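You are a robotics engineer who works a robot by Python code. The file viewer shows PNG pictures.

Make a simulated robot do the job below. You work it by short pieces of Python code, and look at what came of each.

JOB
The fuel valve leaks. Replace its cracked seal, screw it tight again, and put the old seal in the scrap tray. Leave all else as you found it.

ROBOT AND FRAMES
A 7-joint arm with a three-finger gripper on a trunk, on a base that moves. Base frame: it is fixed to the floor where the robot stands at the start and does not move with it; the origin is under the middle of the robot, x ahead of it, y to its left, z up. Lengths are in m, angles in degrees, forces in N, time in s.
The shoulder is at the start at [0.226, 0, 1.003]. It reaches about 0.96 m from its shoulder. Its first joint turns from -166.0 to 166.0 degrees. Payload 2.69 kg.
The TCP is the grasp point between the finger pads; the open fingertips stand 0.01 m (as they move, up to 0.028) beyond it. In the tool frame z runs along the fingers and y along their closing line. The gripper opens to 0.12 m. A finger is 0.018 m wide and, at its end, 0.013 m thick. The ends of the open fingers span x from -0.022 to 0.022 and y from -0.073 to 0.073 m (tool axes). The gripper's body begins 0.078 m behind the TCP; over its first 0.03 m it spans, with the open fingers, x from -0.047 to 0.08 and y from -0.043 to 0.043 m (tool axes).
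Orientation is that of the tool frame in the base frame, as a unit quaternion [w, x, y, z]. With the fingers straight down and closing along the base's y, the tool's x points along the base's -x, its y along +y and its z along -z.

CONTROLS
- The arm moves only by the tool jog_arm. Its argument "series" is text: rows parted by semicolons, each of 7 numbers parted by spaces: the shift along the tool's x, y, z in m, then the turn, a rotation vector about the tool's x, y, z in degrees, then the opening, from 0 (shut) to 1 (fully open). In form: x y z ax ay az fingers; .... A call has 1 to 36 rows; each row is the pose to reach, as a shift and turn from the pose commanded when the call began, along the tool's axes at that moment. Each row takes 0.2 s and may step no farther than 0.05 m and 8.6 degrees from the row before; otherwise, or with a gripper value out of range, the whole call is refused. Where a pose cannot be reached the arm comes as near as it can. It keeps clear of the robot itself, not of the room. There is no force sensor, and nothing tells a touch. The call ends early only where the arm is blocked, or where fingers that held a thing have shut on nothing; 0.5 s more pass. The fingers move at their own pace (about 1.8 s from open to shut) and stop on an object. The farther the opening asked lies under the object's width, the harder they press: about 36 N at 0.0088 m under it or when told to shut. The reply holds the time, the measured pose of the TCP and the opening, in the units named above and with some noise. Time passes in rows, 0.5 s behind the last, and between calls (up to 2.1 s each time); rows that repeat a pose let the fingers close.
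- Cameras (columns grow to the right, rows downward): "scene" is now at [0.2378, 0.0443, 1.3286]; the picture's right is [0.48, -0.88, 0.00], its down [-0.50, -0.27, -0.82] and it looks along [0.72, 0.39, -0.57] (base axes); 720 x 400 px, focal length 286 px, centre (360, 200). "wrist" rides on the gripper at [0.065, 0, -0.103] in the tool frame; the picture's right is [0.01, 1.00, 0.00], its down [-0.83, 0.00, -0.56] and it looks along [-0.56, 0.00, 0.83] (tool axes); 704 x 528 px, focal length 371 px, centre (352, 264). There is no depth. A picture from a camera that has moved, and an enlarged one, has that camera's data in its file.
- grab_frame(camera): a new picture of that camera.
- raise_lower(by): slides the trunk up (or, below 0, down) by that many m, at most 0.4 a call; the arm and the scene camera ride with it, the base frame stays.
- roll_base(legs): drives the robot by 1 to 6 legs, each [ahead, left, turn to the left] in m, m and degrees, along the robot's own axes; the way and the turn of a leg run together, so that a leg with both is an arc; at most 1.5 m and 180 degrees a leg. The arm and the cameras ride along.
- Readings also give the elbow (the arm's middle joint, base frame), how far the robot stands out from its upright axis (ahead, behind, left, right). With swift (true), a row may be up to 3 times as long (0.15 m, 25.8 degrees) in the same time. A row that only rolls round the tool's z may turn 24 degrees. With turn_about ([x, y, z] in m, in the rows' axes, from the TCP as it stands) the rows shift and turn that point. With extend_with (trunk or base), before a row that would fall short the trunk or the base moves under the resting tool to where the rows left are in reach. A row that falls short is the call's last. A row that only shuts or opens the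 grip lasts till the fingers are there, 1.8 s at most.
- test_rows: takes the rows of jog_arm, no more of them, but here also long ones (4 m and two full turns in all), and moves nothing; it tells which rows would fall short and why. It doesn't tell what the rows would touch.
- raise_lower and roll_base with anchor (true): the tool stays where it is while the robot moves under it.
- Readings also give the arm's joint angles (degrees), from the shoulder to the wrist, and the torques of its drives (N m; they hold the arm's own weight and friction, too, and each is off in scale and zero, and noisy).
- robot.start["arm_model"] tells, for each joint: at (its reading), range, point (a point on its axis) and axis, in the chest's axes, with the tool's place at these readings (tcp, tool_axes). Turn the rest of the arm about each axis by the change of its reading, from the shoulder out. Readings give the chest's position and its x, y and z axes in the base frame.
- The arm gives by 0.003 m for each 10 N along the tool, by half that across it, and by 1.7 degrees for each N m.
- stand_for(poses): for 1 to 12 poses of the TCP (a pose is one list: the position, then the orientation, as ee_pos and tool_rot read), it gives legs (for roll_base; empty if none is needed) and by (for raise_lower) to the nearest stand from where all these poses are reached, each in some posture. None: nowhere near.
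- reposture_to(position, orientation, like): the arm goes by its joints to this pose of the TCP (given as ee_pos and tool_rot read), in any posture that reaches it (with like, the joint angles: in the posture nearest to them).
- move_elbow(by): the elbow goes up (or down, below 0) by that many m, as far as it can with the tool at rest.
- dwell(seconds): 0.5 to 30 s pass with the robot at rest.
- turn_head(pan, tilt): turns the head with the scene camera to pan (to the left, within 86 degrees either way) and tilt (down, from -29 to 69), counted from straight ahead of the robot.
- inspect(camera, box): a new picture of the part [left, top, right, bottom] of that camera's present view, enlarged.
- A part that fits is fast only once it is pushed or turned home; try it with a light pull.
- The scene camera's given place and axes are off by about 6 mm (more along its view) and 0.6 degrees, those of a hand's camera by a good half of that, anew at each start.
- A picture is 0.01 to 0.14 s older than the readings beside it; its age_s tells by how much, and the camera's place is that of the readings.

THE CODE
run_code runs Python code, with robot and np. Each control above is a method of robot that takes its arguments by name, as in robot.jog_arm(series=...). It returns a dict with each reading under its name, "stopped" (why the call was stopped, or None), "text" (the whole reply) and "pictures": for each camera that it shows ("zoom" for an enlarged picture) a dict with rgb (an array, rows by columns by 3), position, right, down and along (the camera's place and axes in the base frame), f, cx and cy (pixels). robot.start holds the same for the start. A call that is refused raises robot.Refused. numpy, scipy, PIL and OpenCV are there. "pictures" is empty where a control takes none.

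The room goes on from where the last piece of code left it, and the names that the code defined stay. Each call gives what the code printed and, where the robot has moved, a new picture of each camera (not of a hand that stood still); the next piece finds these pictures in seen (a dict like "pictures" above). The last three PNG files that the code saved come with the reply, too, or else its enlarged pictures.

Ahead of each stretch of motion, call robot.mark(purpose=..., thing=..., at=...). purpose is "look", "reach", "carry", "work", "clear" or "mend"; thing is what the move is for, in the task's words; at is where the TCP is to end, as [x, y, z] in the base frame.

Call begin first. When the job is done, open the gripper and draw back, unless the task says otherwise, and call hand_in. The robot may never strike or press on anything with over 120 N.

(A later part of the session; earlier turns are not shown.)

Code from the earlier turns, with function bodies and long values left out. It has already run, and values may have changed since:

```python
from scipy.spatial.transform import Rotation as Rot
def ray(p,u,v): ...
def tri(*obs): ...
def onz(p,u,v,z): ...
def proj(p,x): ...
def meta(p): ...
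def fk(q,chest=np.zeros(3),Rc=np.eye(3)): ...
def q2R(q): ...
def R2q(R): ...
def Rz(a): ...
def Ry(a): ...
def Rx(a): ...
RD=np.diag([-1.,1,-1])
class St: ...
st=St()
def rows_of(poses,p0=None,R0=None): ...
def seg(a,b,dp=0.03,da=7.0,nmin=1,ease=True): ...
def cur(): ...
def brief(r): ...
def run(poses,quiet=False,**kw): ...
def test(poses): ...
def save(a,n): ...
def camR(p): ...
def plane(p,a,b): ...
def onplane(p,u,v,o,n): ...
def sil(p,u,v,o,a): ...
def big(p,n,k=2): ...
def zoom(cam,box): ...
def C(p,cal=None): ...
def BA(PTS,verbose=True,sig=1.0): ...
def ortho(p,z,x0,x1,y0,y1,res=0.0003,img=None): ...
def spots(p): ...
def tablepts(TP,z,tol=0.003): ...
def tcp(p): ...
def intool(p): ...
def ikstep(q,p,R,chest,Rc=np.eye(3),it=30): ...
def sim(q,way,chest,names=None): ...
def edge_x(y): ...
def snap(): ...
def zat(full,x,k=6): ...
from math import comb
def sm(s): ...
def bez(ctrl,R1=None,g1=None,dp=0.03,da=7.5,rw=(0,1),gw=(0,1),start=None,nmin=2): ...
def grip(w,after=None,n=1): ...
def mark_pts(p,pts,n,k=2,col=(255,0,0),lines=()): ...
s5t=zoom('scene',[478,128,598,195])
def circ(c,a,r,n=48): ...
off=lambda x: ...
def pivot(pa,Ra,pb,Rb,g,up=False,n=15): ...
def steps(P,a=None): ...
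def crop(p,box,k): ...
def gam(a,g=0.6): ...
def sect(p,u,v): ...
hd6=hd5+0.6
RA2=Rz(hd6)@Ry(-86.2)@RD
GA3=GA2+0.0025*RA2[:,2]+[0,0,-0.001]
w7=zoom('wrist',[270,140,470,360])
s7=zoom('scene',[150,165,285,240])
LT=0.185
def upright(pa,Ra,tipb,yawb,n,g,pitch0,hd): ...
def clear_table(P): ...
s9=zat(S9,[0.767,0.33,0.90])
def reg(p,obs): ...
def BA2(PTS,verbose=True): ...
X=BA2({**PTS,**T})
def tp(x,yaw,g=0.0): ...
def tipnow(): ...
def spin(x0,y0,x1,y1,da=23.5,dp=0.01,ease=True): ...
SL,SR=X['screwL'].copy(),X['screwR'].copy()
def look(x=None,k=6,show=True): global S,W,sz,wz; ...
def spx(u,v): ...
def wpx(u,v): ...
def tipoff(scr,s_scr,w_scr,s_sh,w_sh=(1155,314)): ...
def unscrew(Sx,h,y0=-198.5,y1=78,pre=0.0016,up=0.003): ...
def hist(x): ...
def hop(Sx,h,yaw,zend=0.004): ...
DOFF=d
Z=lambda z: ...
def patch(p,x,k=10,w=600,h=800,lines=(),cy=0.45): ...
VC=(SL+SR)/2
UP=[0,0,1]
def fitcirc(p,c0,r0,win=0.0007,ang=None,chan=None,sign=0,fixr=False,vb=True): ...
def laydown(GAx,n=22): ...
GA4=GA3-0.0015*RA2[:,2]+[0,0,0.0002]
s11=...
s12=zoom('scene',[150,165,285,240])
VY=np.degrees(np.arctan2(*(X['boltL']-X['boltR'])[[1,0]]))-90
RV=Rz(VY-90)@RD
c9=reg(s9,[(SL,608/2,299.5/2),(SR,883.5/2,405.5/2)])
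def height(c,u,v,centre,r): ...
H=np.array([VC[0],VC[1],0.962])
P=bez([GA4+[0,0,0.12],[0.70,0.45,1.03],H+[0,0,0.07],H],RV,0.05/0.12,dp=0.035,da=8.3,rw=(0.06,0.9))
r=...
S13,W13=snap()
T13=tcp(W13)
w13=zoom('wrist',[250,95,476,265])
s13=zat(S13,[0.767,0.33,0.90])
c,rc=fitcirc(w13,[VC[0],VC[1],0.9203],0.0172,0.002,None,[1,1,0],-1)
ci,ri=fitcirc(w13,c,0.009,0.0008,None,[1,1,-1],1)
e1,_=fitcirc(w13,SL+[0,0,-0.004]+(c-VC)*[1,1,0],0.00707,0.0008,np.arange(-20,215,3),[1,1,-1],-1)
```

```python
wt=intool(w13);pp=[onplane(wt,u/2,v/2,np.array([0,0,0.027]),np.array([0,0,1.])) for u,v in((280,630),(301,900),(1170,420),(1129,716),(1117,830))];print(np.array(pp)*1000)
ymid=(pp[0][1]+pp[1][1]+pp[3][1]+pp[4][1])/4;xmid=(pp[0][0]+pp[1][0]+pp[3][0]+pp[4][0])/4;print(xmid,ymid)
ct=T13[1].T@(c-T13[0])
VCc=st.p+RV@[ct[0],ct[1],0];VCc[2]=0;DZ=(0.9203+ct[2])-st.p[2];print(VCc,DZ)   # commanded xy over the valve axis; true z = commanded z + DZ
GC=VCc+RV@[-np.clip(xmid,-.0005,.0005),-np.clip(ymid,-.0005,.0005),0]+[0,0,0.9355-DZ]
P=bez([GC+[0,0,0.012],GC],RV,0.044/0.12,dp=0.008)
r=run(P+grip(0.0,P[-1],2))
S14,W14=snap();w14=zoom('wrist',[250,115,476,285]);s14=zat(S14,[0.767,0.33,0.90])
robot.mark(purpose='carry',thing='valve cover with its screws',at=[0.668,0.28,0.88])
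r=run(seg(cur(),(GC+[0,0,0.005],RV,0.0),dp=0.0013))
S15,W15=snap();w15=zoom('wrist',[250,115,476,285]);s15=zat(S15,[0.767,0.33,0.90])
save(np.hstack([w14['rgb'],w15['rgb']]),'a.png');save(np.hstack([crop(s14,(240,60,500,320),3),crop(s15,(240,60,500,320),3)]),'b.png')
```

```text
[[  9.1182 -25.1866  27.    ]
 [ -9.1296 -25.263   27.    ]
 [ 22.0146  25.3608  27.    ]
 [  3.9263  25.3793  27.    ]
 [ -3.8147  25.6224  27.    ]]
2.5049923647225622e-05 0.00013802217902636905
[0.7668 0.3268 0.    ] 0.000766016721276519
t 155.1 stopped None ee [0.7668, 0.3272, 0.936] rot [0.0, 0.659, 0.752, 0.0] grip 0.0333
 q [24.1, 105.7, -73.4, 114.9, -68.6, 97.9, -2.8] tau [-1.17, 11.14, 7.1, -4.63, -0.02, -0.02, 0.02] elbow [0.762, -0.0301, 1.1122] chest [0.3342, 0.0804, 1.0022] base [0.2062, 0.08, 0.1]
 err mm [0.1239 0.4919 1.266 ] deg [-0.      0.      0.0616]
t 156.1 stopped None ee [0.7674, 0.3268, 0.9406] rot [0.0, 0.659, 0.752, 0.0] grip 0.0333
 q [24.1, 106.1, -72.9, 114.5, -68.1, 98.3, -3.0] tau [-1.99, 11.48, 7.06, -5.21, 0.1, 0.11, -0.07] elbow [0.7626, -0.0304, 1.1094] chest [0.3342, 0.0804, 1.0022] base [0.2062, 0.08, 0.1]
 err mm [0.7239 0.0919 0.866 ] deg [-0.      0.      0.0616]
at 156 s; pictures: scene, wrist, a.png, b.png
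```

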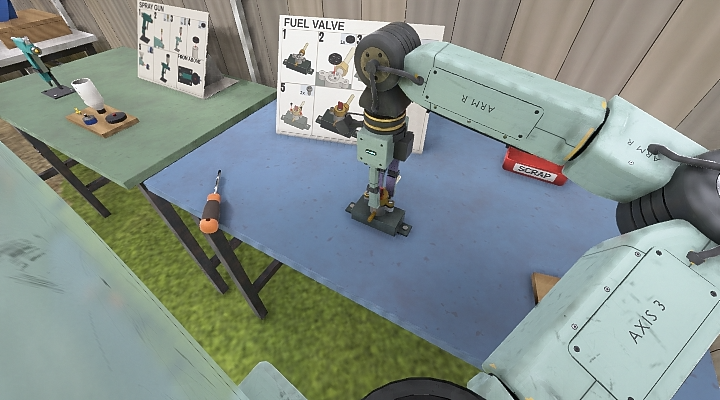

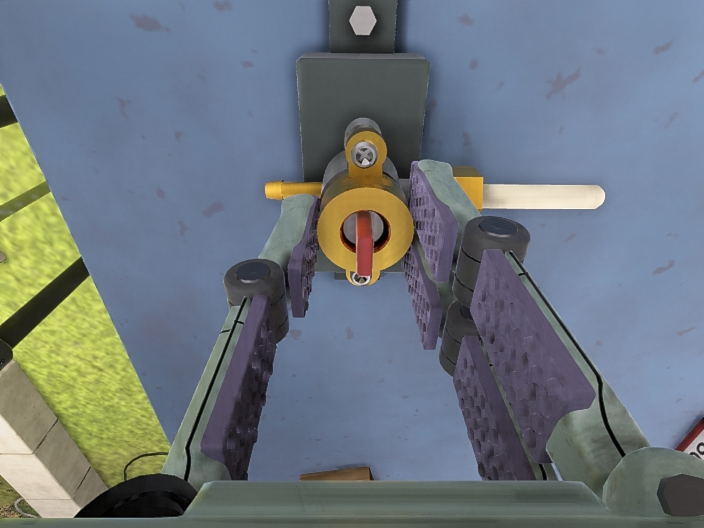

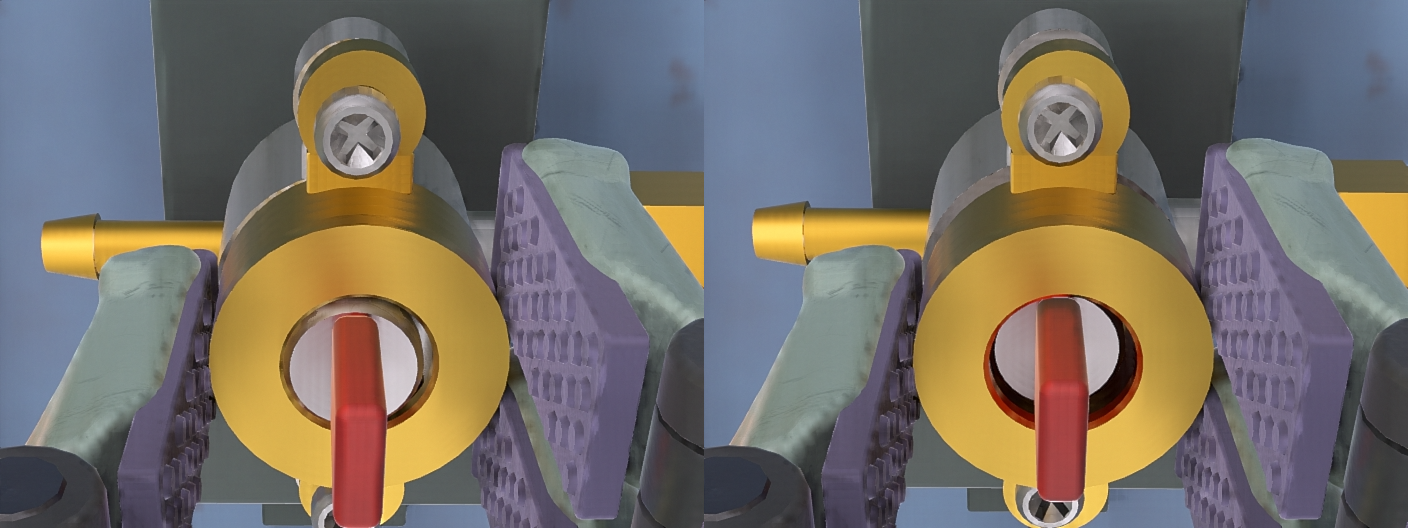

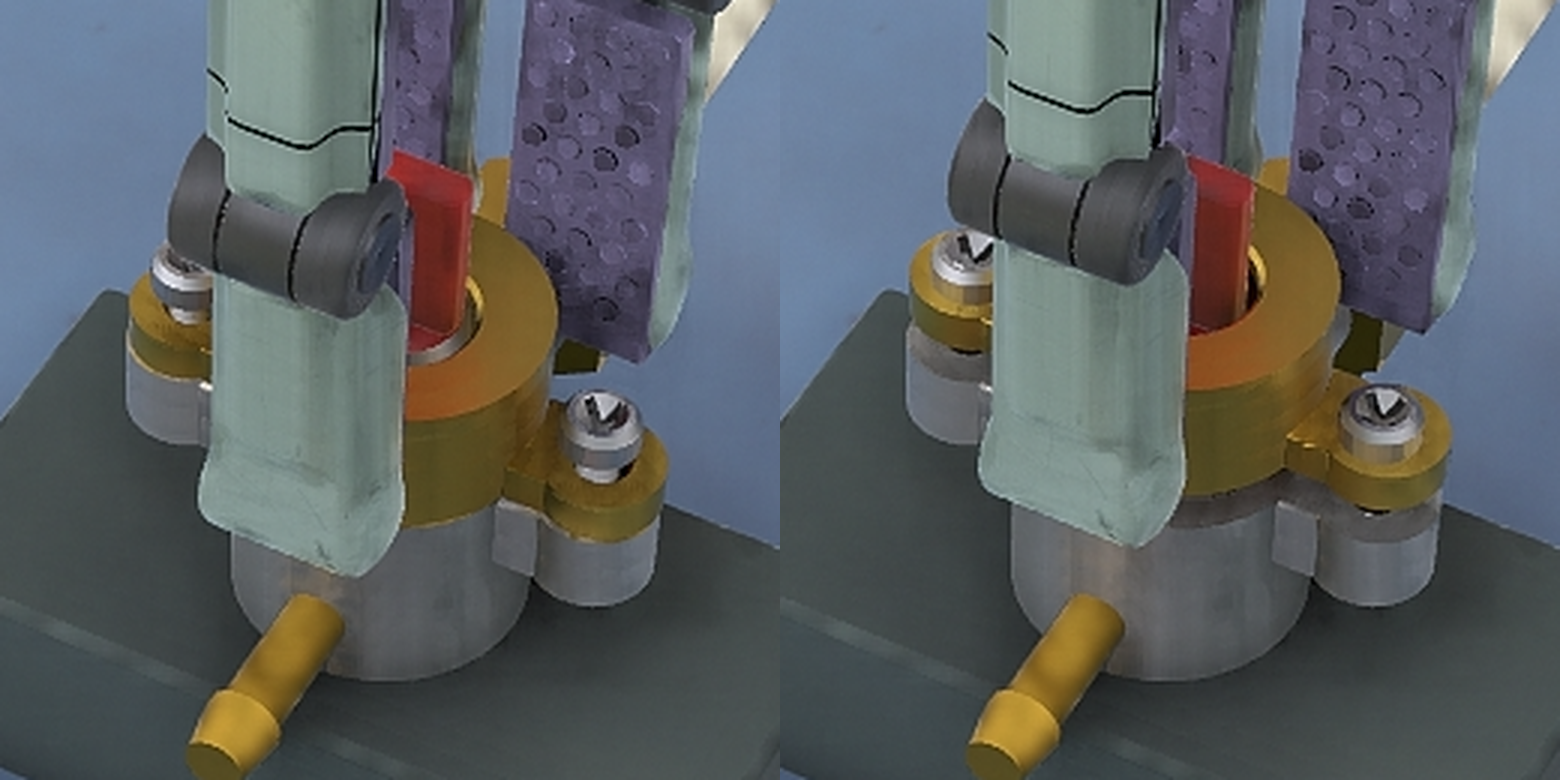

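```python
GC2=GC-0.0004*RV[:,1]
PC=np.array([0.668,0.28,GC[2]-0.0553])
P=[(GC2+[0,0,z],RV,0.0) for z in(0.007,0.010,0.014,0.018,0.022,0.026,0.031,0.037,0.043)]
P+=bez([GC2+[-0.01,0,0.06],PC+[0,0,0.115],PC+[0,0,0.008]],start=P[-1],dp=0.022)
P+=[(PC+[0,0,z],RV,0.0) for z in(0.0055,0.004,0.0025,0.0012,0.0)]
r=run(P)
S16,W16=snap();w16=zoom('wrist',[250,115,476,285]);s16=zat(S16,[0.668,0.28,0.865]);s16v=zat(S16,[0.767,0.33,0.90])
save(np.hstack([w15['rgb'],w16['rgb']]),'a.png');save(np.hstack([crop(s16,(230,60,490,320),3),crop(s16v,(240,60,500,320),3)]),'b.png')
```

```text
t 161.5 stopped None ee [0.6685, 0.2799, 0.8822] rot [0.0, 0.659, 0.752, 0.0] grip 0.0333
 q [31.4, 104.0, -73.4, 137.2, -68.4, 90.8, 10.6] tau [-2.28, 8.63, 5.17, -4.71, -0.09, 0.01, -0.03] elbow [0.7503, -0.0731, 1.1022] chest [0.3342, 0.0804, 1.0022] base [0.2062, 0.08, 0.1]
 err mm [ 0.5   -0.1    2.766] deg [0.     0.     0.0616]
at 162 s; pictures: scene, wrist, a.png, b.png
```

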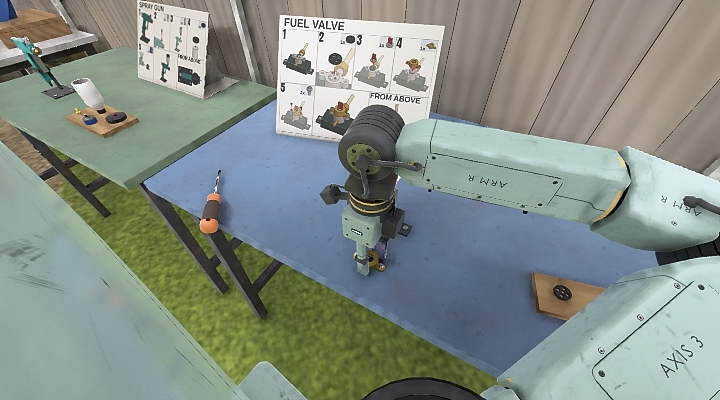

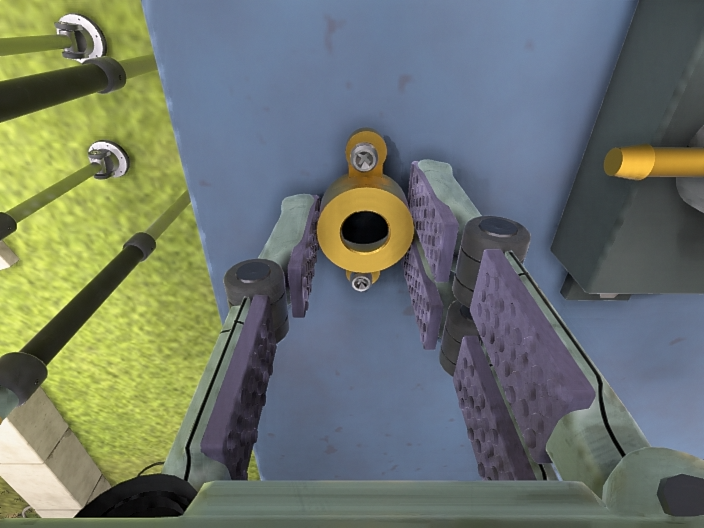

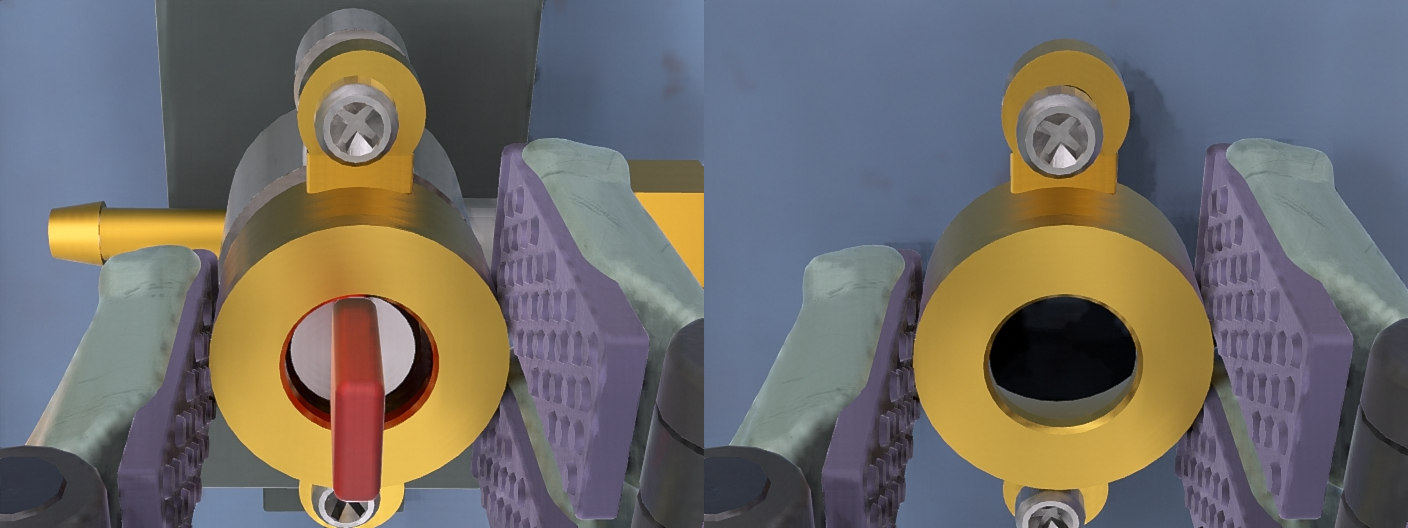

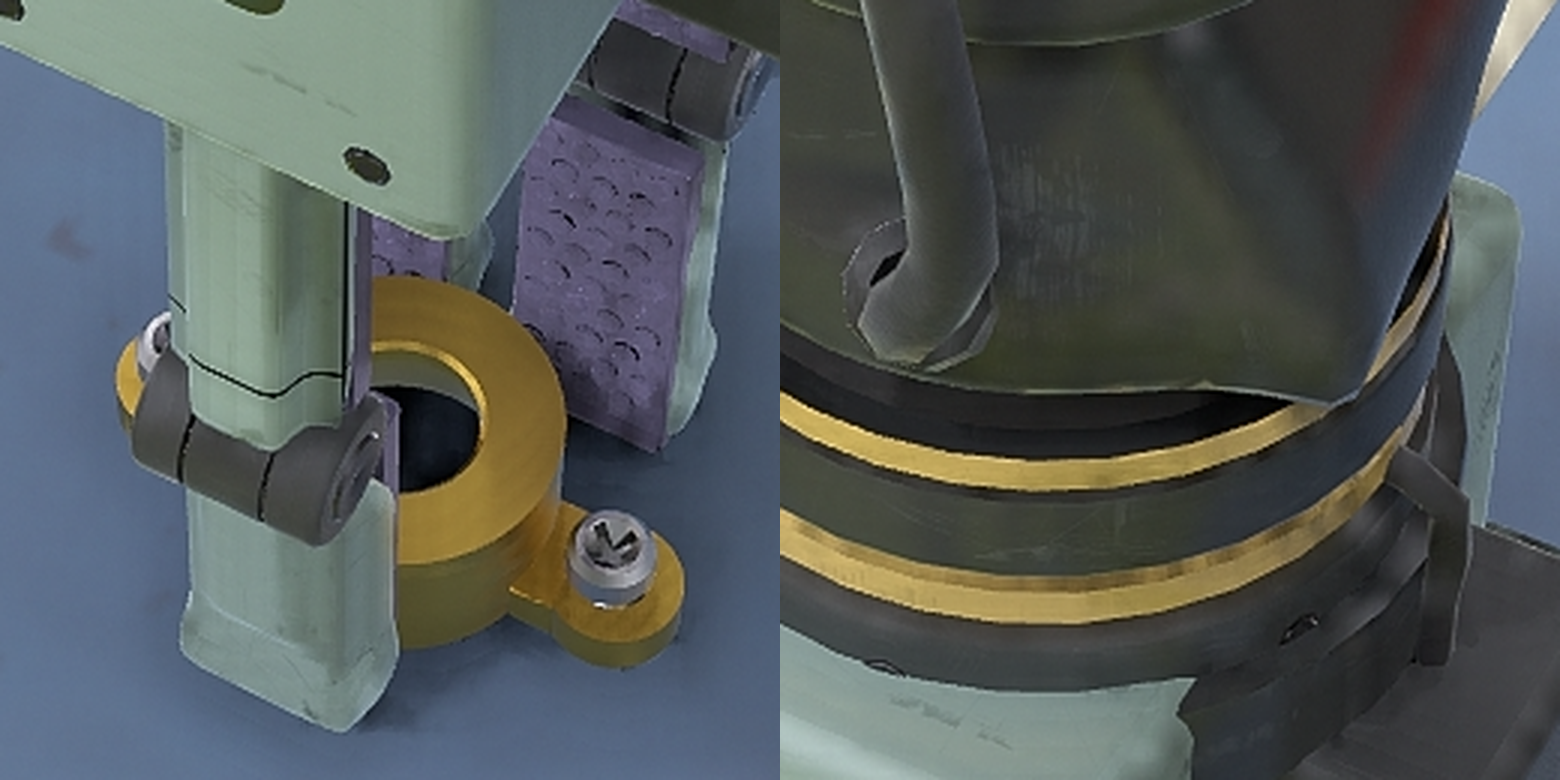

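```python
robot.mark(purpose='reach',thing='valve rotor with the red tab',at=[VCc[0],VCc[1],0.951])
H=VCc+[0,0,0.974]-0.0002*RV[:,1]
P=[(PC+[0,0,0.0005],RV,0.0),(PC+[0,0,0.0005],RV,0.046/0.12)]
P+=bez([PC+[0,0,0.09],PC+[0,0,0.13],H+[0,0,0.03],H],g1=0.022/0.12,start=P[-1],dp=0.028,gw=(0.4,0.9))
r=run(P)
S17,W17=snap();T17=tcp(W17);w17=zoom('wrist',[280,100,446,250]);s17=zat(S17,[0.767,0.33,0.90]);s17c=zat(S17,[0.668,0.28,0.865])
big(w17,'a.png');save(np.hstack([crop(s17c,(230,60,490,320),3),crop(s17,(240,60,500,320),3)]),'b.png')
```

```text
t 164.4 stopped None ee [0.7682, 0.3266, 0.9759] rot [0.0, 0.659, 0.752, 0.001] grip 0.0221
 q [23.8, 108.4, -69.8, 111.8, -65.1, 100.8, -3.9] tau [-2.2, 11.19, 7.24, -5.37, -0.06, -0.07, 0.04] elbow [0.7591, -0.0254, 1.1284] chest [0.3343, 0.0804, 1.0027] base [0.2062, 0.08, 0.1]
 err mm [ 1.5886 -0.1248  1.9   ] deg [ 0.0862 -0.0756  0.0616]
at 164 s; pictures: scene, wrist, a.png, b.png
```

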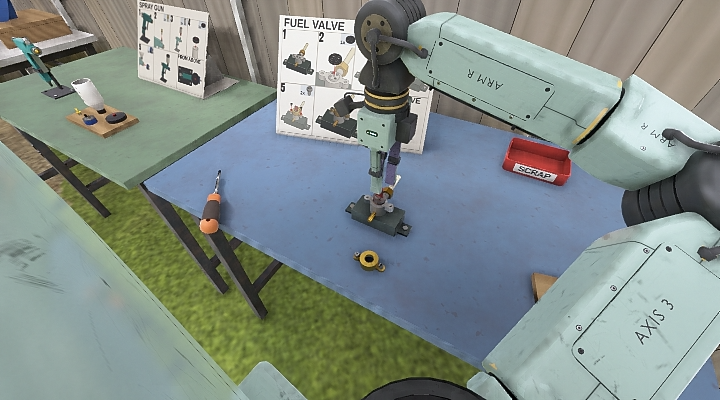

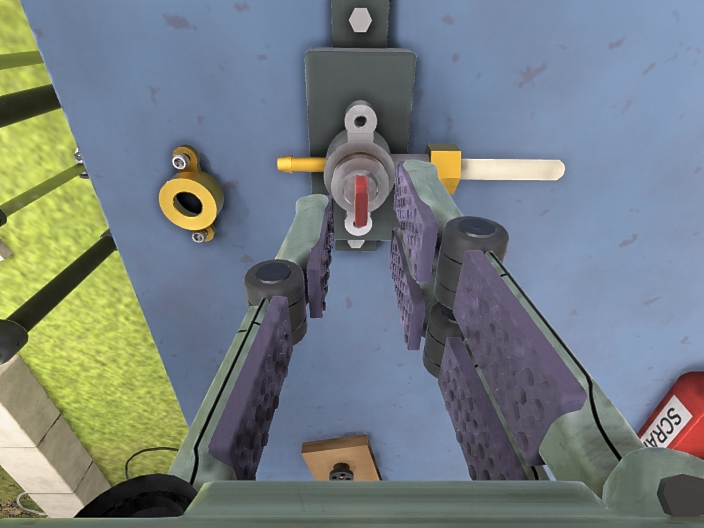

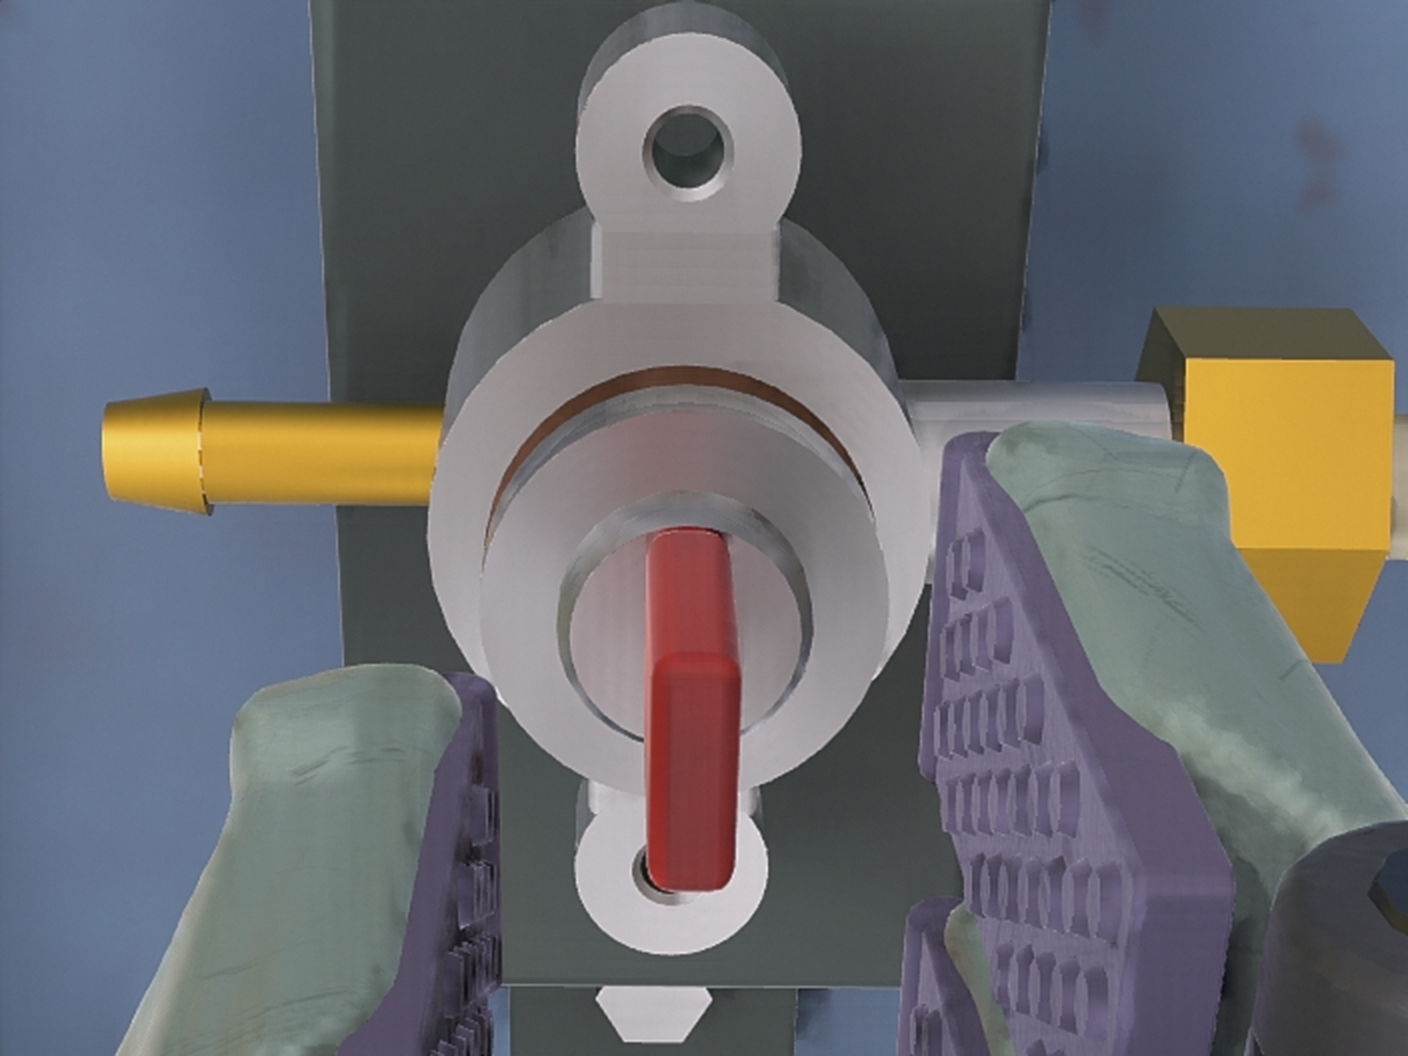

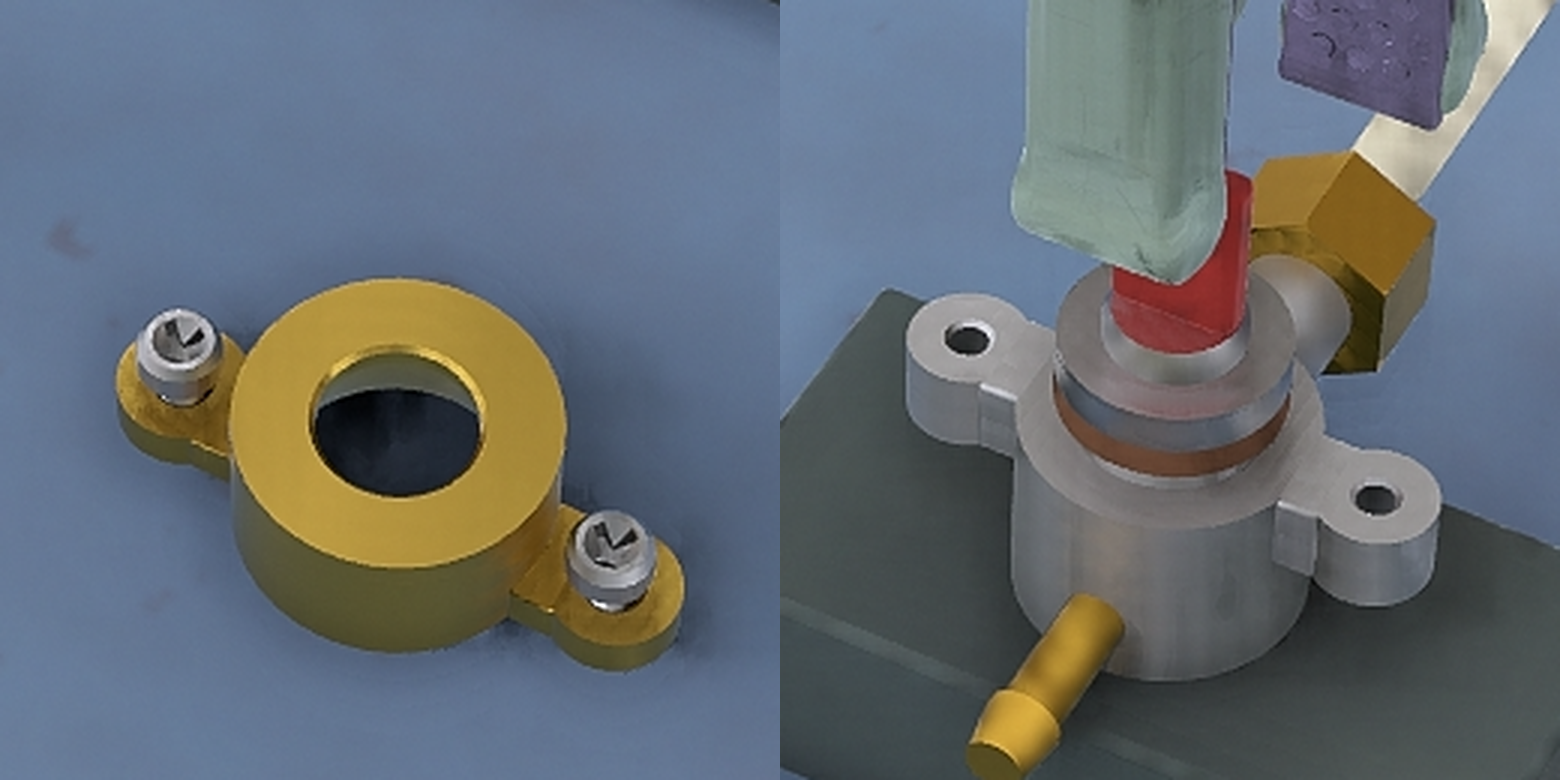

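```python
ZB=0.9043
eL,rL=fitcirc(w17,onz(C(w17),688/2,153/2,ZB),0.00707,0.0005,np.arange(-20,215,3),[1,1,1],-1)
eR,rR=fitcirc(w17,onz(C(w17),672/2,868/2,ZB),0.00707,0.0005,np.arange(165,390,3),[1,1,1],-1)
print('spacing',np.linalg.norm(eL-eR),'yaw',np.degrees(np.arctan2(*(eL-eR)[[1,0]]))-90)
vc=(eL+eR)/2;print('valve in tool',1000*T17[1].T@(vc-T17[0]),1000*T17[1].T@(eL-eR))
c17=reg(s17,[(np.array([*SL[:2],ZB]),240+(968-780)/3,60+338/3),(np.array([*SR[:2],ZB]),240+(1378-780)/3,60+497/3)])
print('rotor top,bottom, seal bottom',[height(c17,240+(1170-780)/3,60+v/3,VC,0.013) for v in(418,450,477)],'hub',[height(c17,240+(1175-780)/3,60+v/3,VC,rr) for v,rr in((353,0.007),(384,0.008))])
cr,rr=fitcirc(w17,[vc[0],vc[1],0.9163],0.013,0.0008,None,None)
print('rotor in tool',1000*T17[1].T@(cr-T17[0]))
tabtop=onz(C(w17),693/2,778/2,0.9398);print('tab',1000*T17[1].T@(tabtop-T17[0]))
```

```text
circle [762.9  351.05 904.3 ] r 7.05 inl 77 / 79
circle [769.51 301.46 904.3 ] r 7.05 inl 75 / 75
spacing 0.0500267935719837 yaw 7.593972407379226
valve in tool [ 0.4166 -0.4849 70.7927] [50.0265  0.1398  0.0827]
rotor top,bottom, seal bottom [np.float64(0.9175666822273592), np.float64(0.9126165227264753), np.float64(0.9083865369257255)] hub [np.float64(0.9213806292539028), np.float64(0.9176603548611583)]
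circle [766.3  325.84 916.3 ] r 13.1 inl 84 / 120
rotor in tool [ 0.0168 -0.4285 58.7921]
tab [-0.2972 -0.4535 35.2915]
at 164 s; pictures: none, as the robot has not moved
```

```python
VCc=st.p+RV@[0.00042,-0.00048,0];VCc[2]=0;DZ=0.001
GR=VCc+[0,0,0.9523-DZ]-0.0001*RV[:,1]
P=bez([GR+[0,0,0.01],GR],RV,0.014/0.12,dp=0.008)
r=run(P+grip(0.0,P[-1],2))
S18,W18=snap();w18=zoom('wrist',[280,110,446,260]);s18=zat(S18,[0.767,0.33,0.90])
robot.mark(purpose='carry',thing='valve rotor with the red tab',at=[0.662,0.352,0.888])
r=run([(GR+[0,0,z],RV,0.0) for z in(0.001,0.003,0.006,0.01,0.014)])
S19,W19=snap();w19=zoom('wrist',[280,110,446,260]);s19=zat(S19,[0.767,0.33,0.90])
save(np.hstack([w18['rgb'],w19['rgb']]),'a.png');save(np.hstack([crop(s18,(240,40,500,300),3),crop(s19,(240,40,500,300),3)]),'b.png')
```

```text
t 166.6 stopped None ee [0.7673, 0.3286, 0.9525] rot [0.0, 0.659, 0.752, 0.001] grip 0.005
 q [24.0, 106.9, -71.9, 113.8, -67.1, 98.8, -3.2] tau [-1.93, 11.02, 7.35, -5.23, 0.05, 0.06, -0.02] elbow [0.7615, -0.0303, 1.1191] chest [0.3342, 0.0804, 1.0027] base [0.2062, 0.08, 0.1]
 err mm [1.3183 1.5343 1.2   ] deg [ 0.0862 -0.0756  0.0616]
t 167.9 stopped None ee [0.7665, 0.3282, 0.9677] rot [0.0, 0.659, 0.752, 0.002] grip 0.005
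 q [23.9, 107.9, -70.5, 112.6, -65.8, 100.0, -3.6] tau [-1.79, 11.47, 7.15, -5.57, 0.05, 0.07, -0.01] elbow [0.7573, -0.0249, 1.1262] chest [0.3342, 0.0804, 1.0028] base [0.2062, 0.08, 0.1]
 err mm [0.5183 1.1343 2.4   ] deg [ 0.1723 -0.1512  0.0616]
at 168 s; pictures: scene, wrist, a.png, b.png
```

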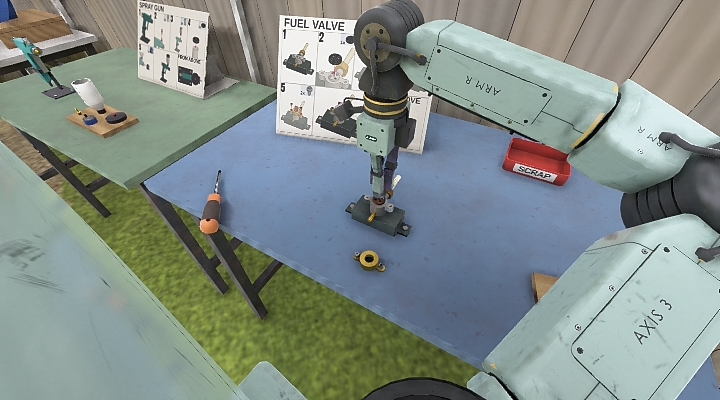

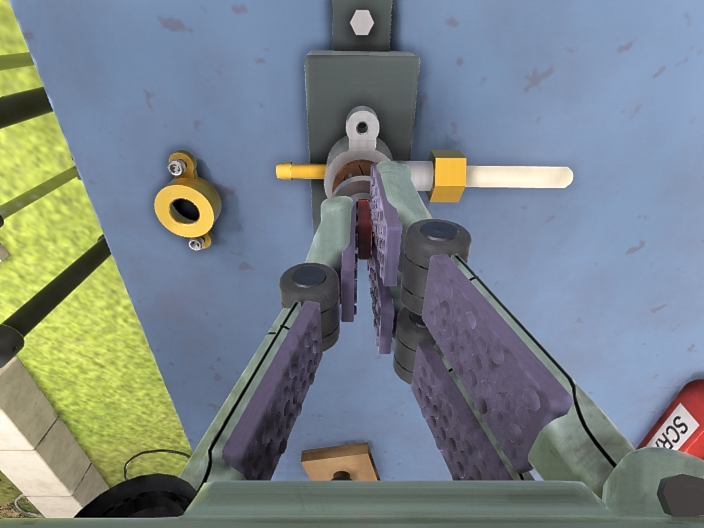

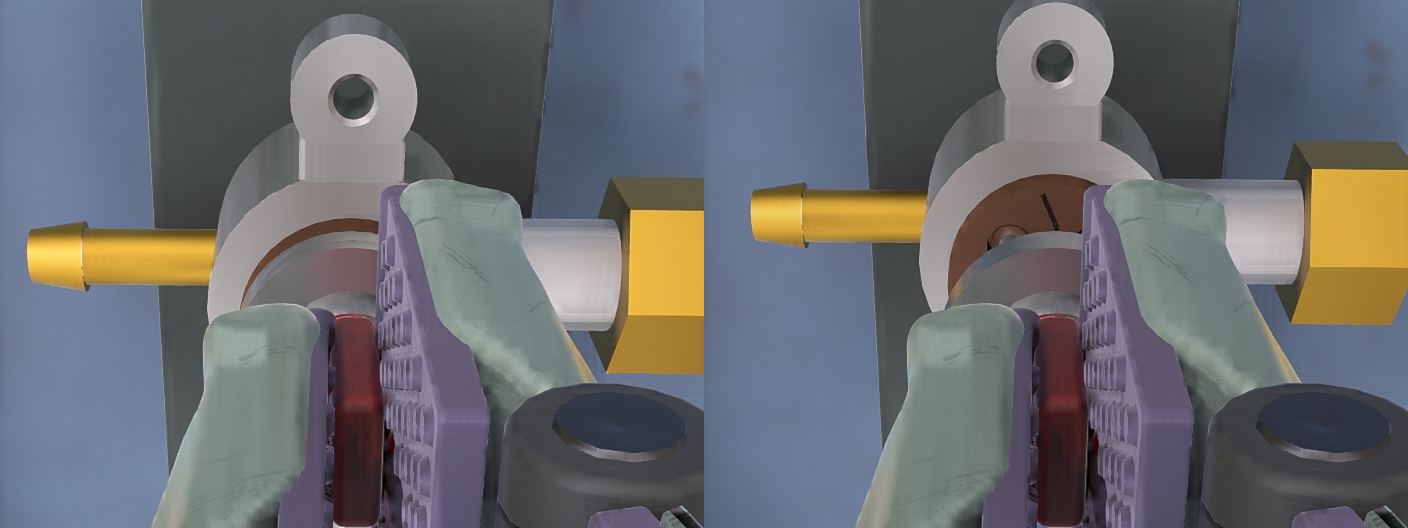

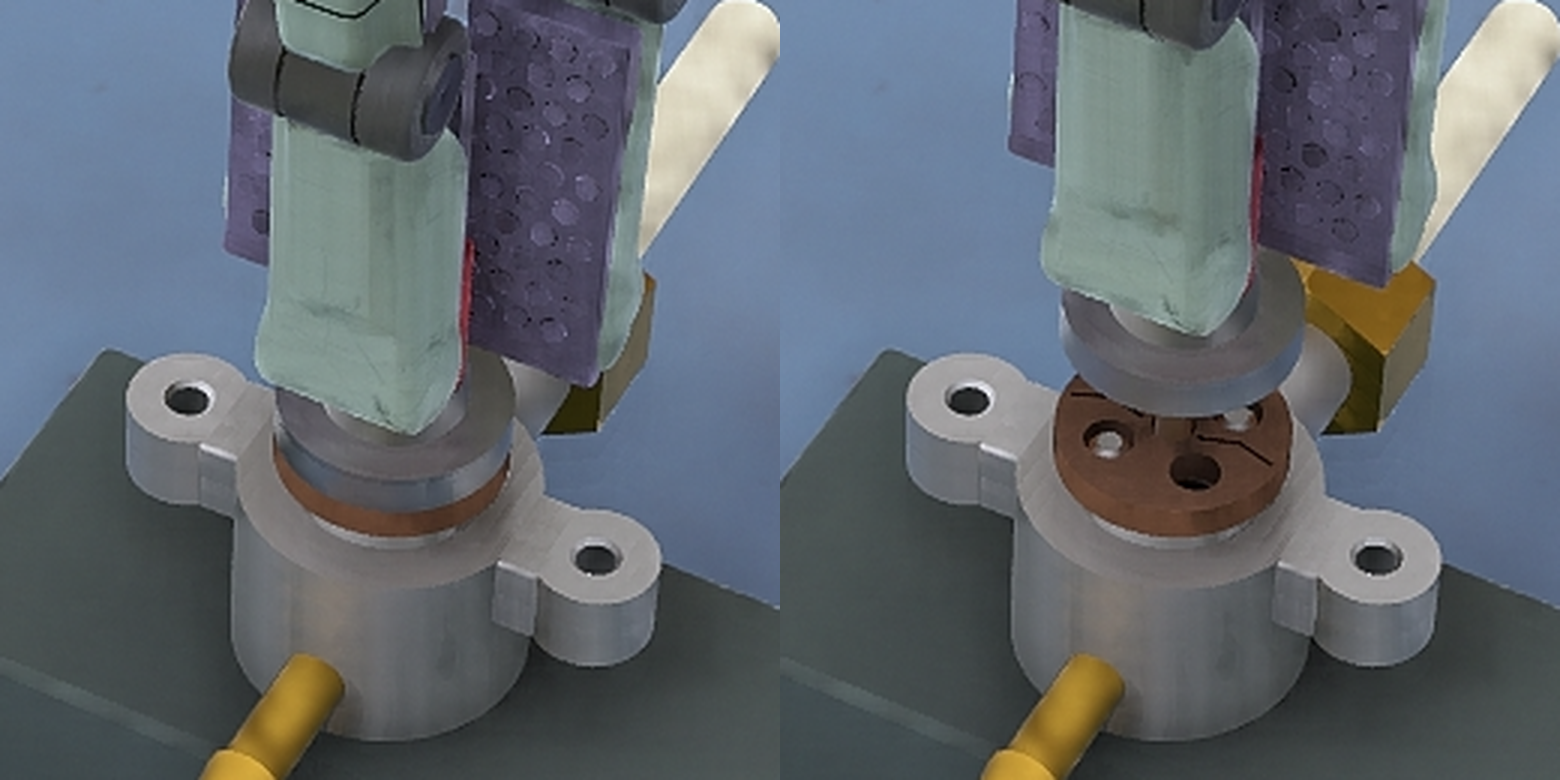

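```python
PR=np.array([0.662,0.355,GR[2]-0.0630])
P=bez([GR+[-0.02,0,0.03],PR+[0,0,0.09],PR+[0,0,0.006]],dp=0.025)+[(PR+[0,0,z],RV,0.0) for z in(0.003,0.001,0.0,0.0)]
r=run(P+[(PR,RV,0.02/0.12)])
robot.mark(purpose='reach',thing='old cracked seal',at=[VCc[0],VCc[1],0.933])
H=VCc+[0,0,0.948]
P=bez([PR+[0,0,0.07],PR+[0,0,0.1],H+[0,0,0.03],H],g1=0.04/0.12,dp=0.028,gw=(0.1,0.8))
r=run(P)
S20,W20=snap();T20=tcp(W20);w20=zoom('wrist',[265,115,460,261]);s20=zat(S20,[0.767,0.33,0.90])
big(w20,'a.png');big(s20,'b.png')
```

```text
t 171.2 stopped None ee [0.6614, 0.3554, 0.8899] rot [-0.001, 0.659, 0.752, 0.001] grip 0.0198
 q [17.6, 107.8, -77.2, 128.4, -68.4, 88.5, 15.0] tau [-1.53, 9.99, 6.72, -5.2, 0.07, 0.04, -0.02] elbow [0.7722, 0.01, 1.1195] chest [0.3342, 0.0804, 1.0027] base [0.2062, 0.08, 0.1]
 err mm [-0.6  0.4  1.6] deg [0.1617 0.0106 0.0616]
t 173.5 stopped None ee [0.7666, 0.3284, 0.9481] rot [-0.001, 0.658, 0.753, 0.0] grip 0.0406
 q [24.0, 106.6, -72.2, 113.9, -67.2, 98.7, -3.3] tau [-2.11, 10.83, 7.01, -4.89, -0.11, 0.01, 0.01] elbow [0.7601, -0.0284, 1.118] chest [0.3342, 0.0804, 1.0024] base [0.2062, 0.08, 0.1]
 err mm [0.5192 1.3212 0.1   ] deg [0.0756 0.0861 0.2233]
at 173 s; pictures: scene, wrist, a.png, b.png
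```

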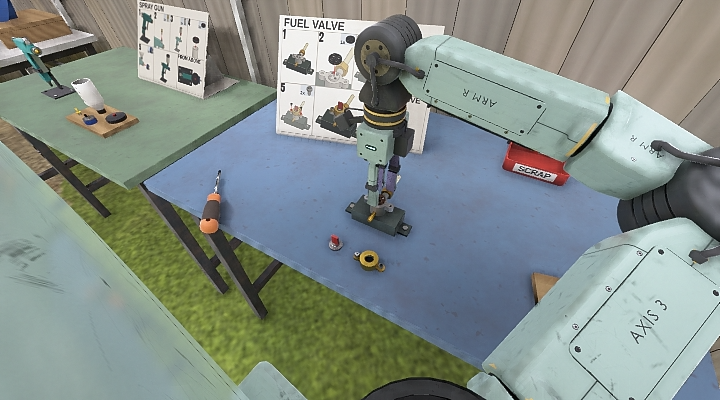

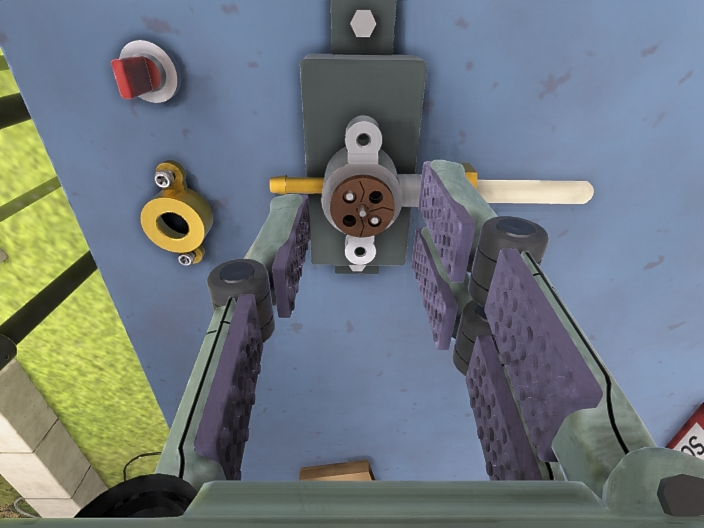

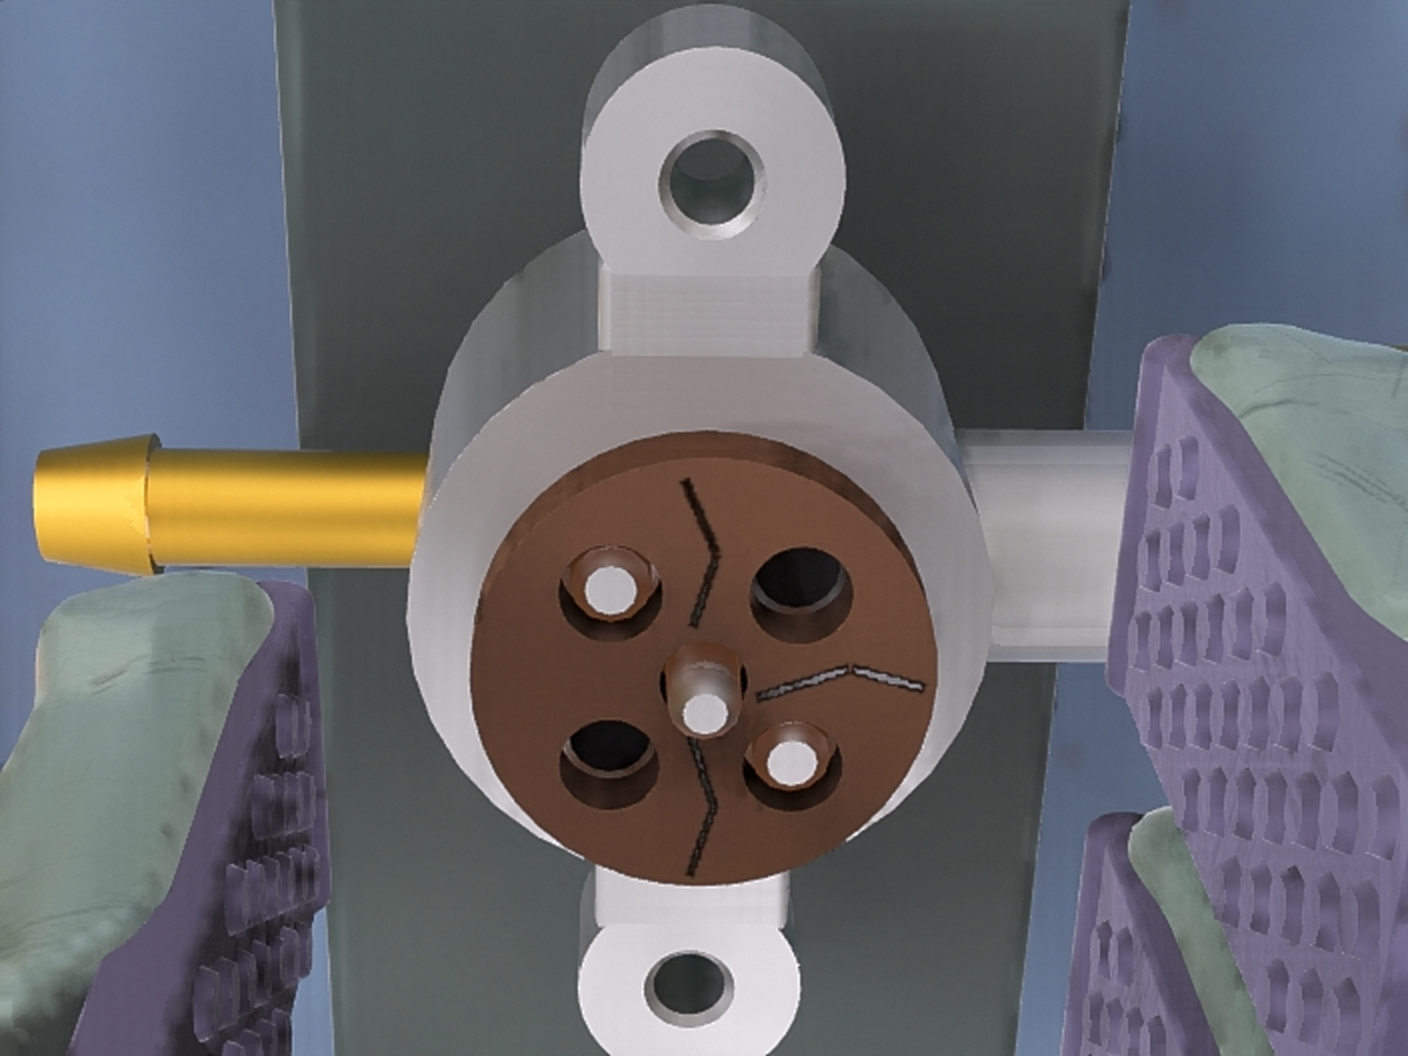

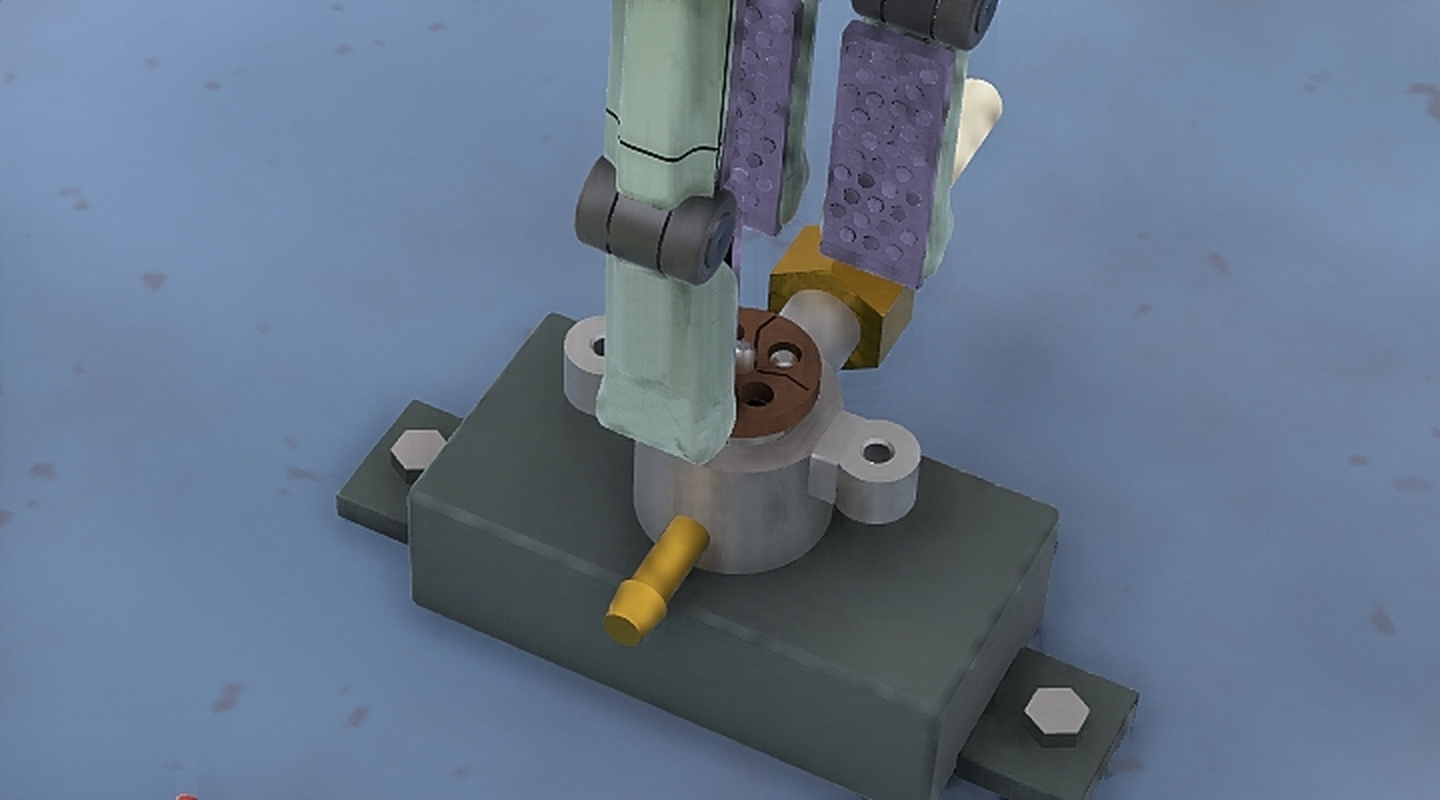

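```python
def valve_in_tool(w,guess=None,vb=True):
    Tt=tcp(w);g=Tt[0]+(VCc-st.p)*[1,1,0];g[2]=ZB;ey=Rz(VY)[:,1]
    eL,rL=fitcirc(w,g+0.025*ey,0.00705,0.0015,np.arange(-10,205,3),[1,1,1],-1,vb=False)
    eL,rL=fitcirc(w,eL,0.00705,0.0004,np.arange(-20,215,3),[1,1,1],-1,vb=vb)
    eR,rR=fitcirc(w,eL-0.05*ey,0.00705,0.0008,np.arange(165,390,3),[1,1,1],-1,vb=vb)
    k=0.05/np.linalg.norm(eL-eR);o=C(w)['position'];eL=o+(eL-o)*k;eR=o+(eR-o)*k
    v=Tt[1].T@((eL+eR)/2-Tt[0]);d=Tt[1].T@(eL-eR)
    print('valve in tool',1000*v,'angle',np.degrees(np.arctan2(d[1],d[0])),'scale',k);return v
w20b=zoom('wrist',[250,105,476,275]);v=valve_in_tool(w20b)
assert np.linalg.norm(v[:2])<0.001 and abs(v[2]-0.0447)<0.0012
VB=st.p+RV@v;print('valve face in commanded frame',VB)
GS=VB+[0,0,0.0278+0.0018]-0.0004*RV[:,1]
P=bez([GS+[0,0,0.006],GS],RV,0.034/0.12,dp=0.006)
r=run(P+grip(0.0,P[-1],2))
S21,W21=snap();w21=zoom('wrist',[250,115,476,285]);s21=zat(S21,[0.767,0.33,0.90])
robot.mark(purpose='carry',thing='old cracked seal to the scrap tray',at=[1.15,0.09,0.89])
r=run([(GS+[0,0,z],RV,0.0) for z in(0.001,0.003,0.006,0.01,0.015,0.02)])
S22,W22=snap();w22=zoom('wrist',[250,115,476,285]);s22=zat(S22,[0.767,0.33,0.90])
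save(np.hstack([w21['rgb'],w22['rgb']]),'a.png');save(np.hstack([crop(s21,(240,40,500,300),3),crop(s22,(240,40,500,300),3)]),'b.png');big(s5t,'c.png')
```

```text
circle [762.5  350.02 904.3 ] r 7.06 inl 76 / 79
circle [769.06 300.27 904.3 ] r 7.08 inl 75 / 75
valve in tool [-0.595   0.0221 44.9201] angle 0.19358057456632172 scale 0.9965660008008638
valve face in commanded frame [0.7662 0.3265 0.9031]
t 175.5 stopped None ee [0.7654, 0.3265, 0.934] rot [-0.001, 0.658, 0.753, 0.0] grip 0.0248
 q [24.3, 105.6, -73.6, 115.3, -68.7, 97.5, -3.0] tau [-2.19, 10.74, 7.73, -4.54, 0.01, 0.04, -0.02] elbow [0.7641, -0.03, 1.1107] chest [0.3342, 0.0804, 1.0024] base [0.2062, 0.08, 0.1]
 err mm [-0.3836  0.0604  1.3201] deg [0.0756 0.0861 0.2233]
t 177.2 stopped None ee [0.7681, 0.3276, 0.9532] rot [-0.001, 0.658, 0.753, 0.0] grip 0.0248
 q [24.1, 107.0, -71.7, 113.5, -66.8, 99.0, -3.5] tau [-1.98, 11.07, 6.93, -4.65, 0.08, 0.06, 0.06] elbow [0.7596, -0.0266, 1.117] chest [0.3343, 0.0804, 1.0024] base [0.2062, 0.08, 0.1]
 err mm [2.3164 1.1604 0.5201] deg [0.0756 0.0861 0.2233]
at 177 s; pictures: scene, wrist, a.png, b.png, c.png
```

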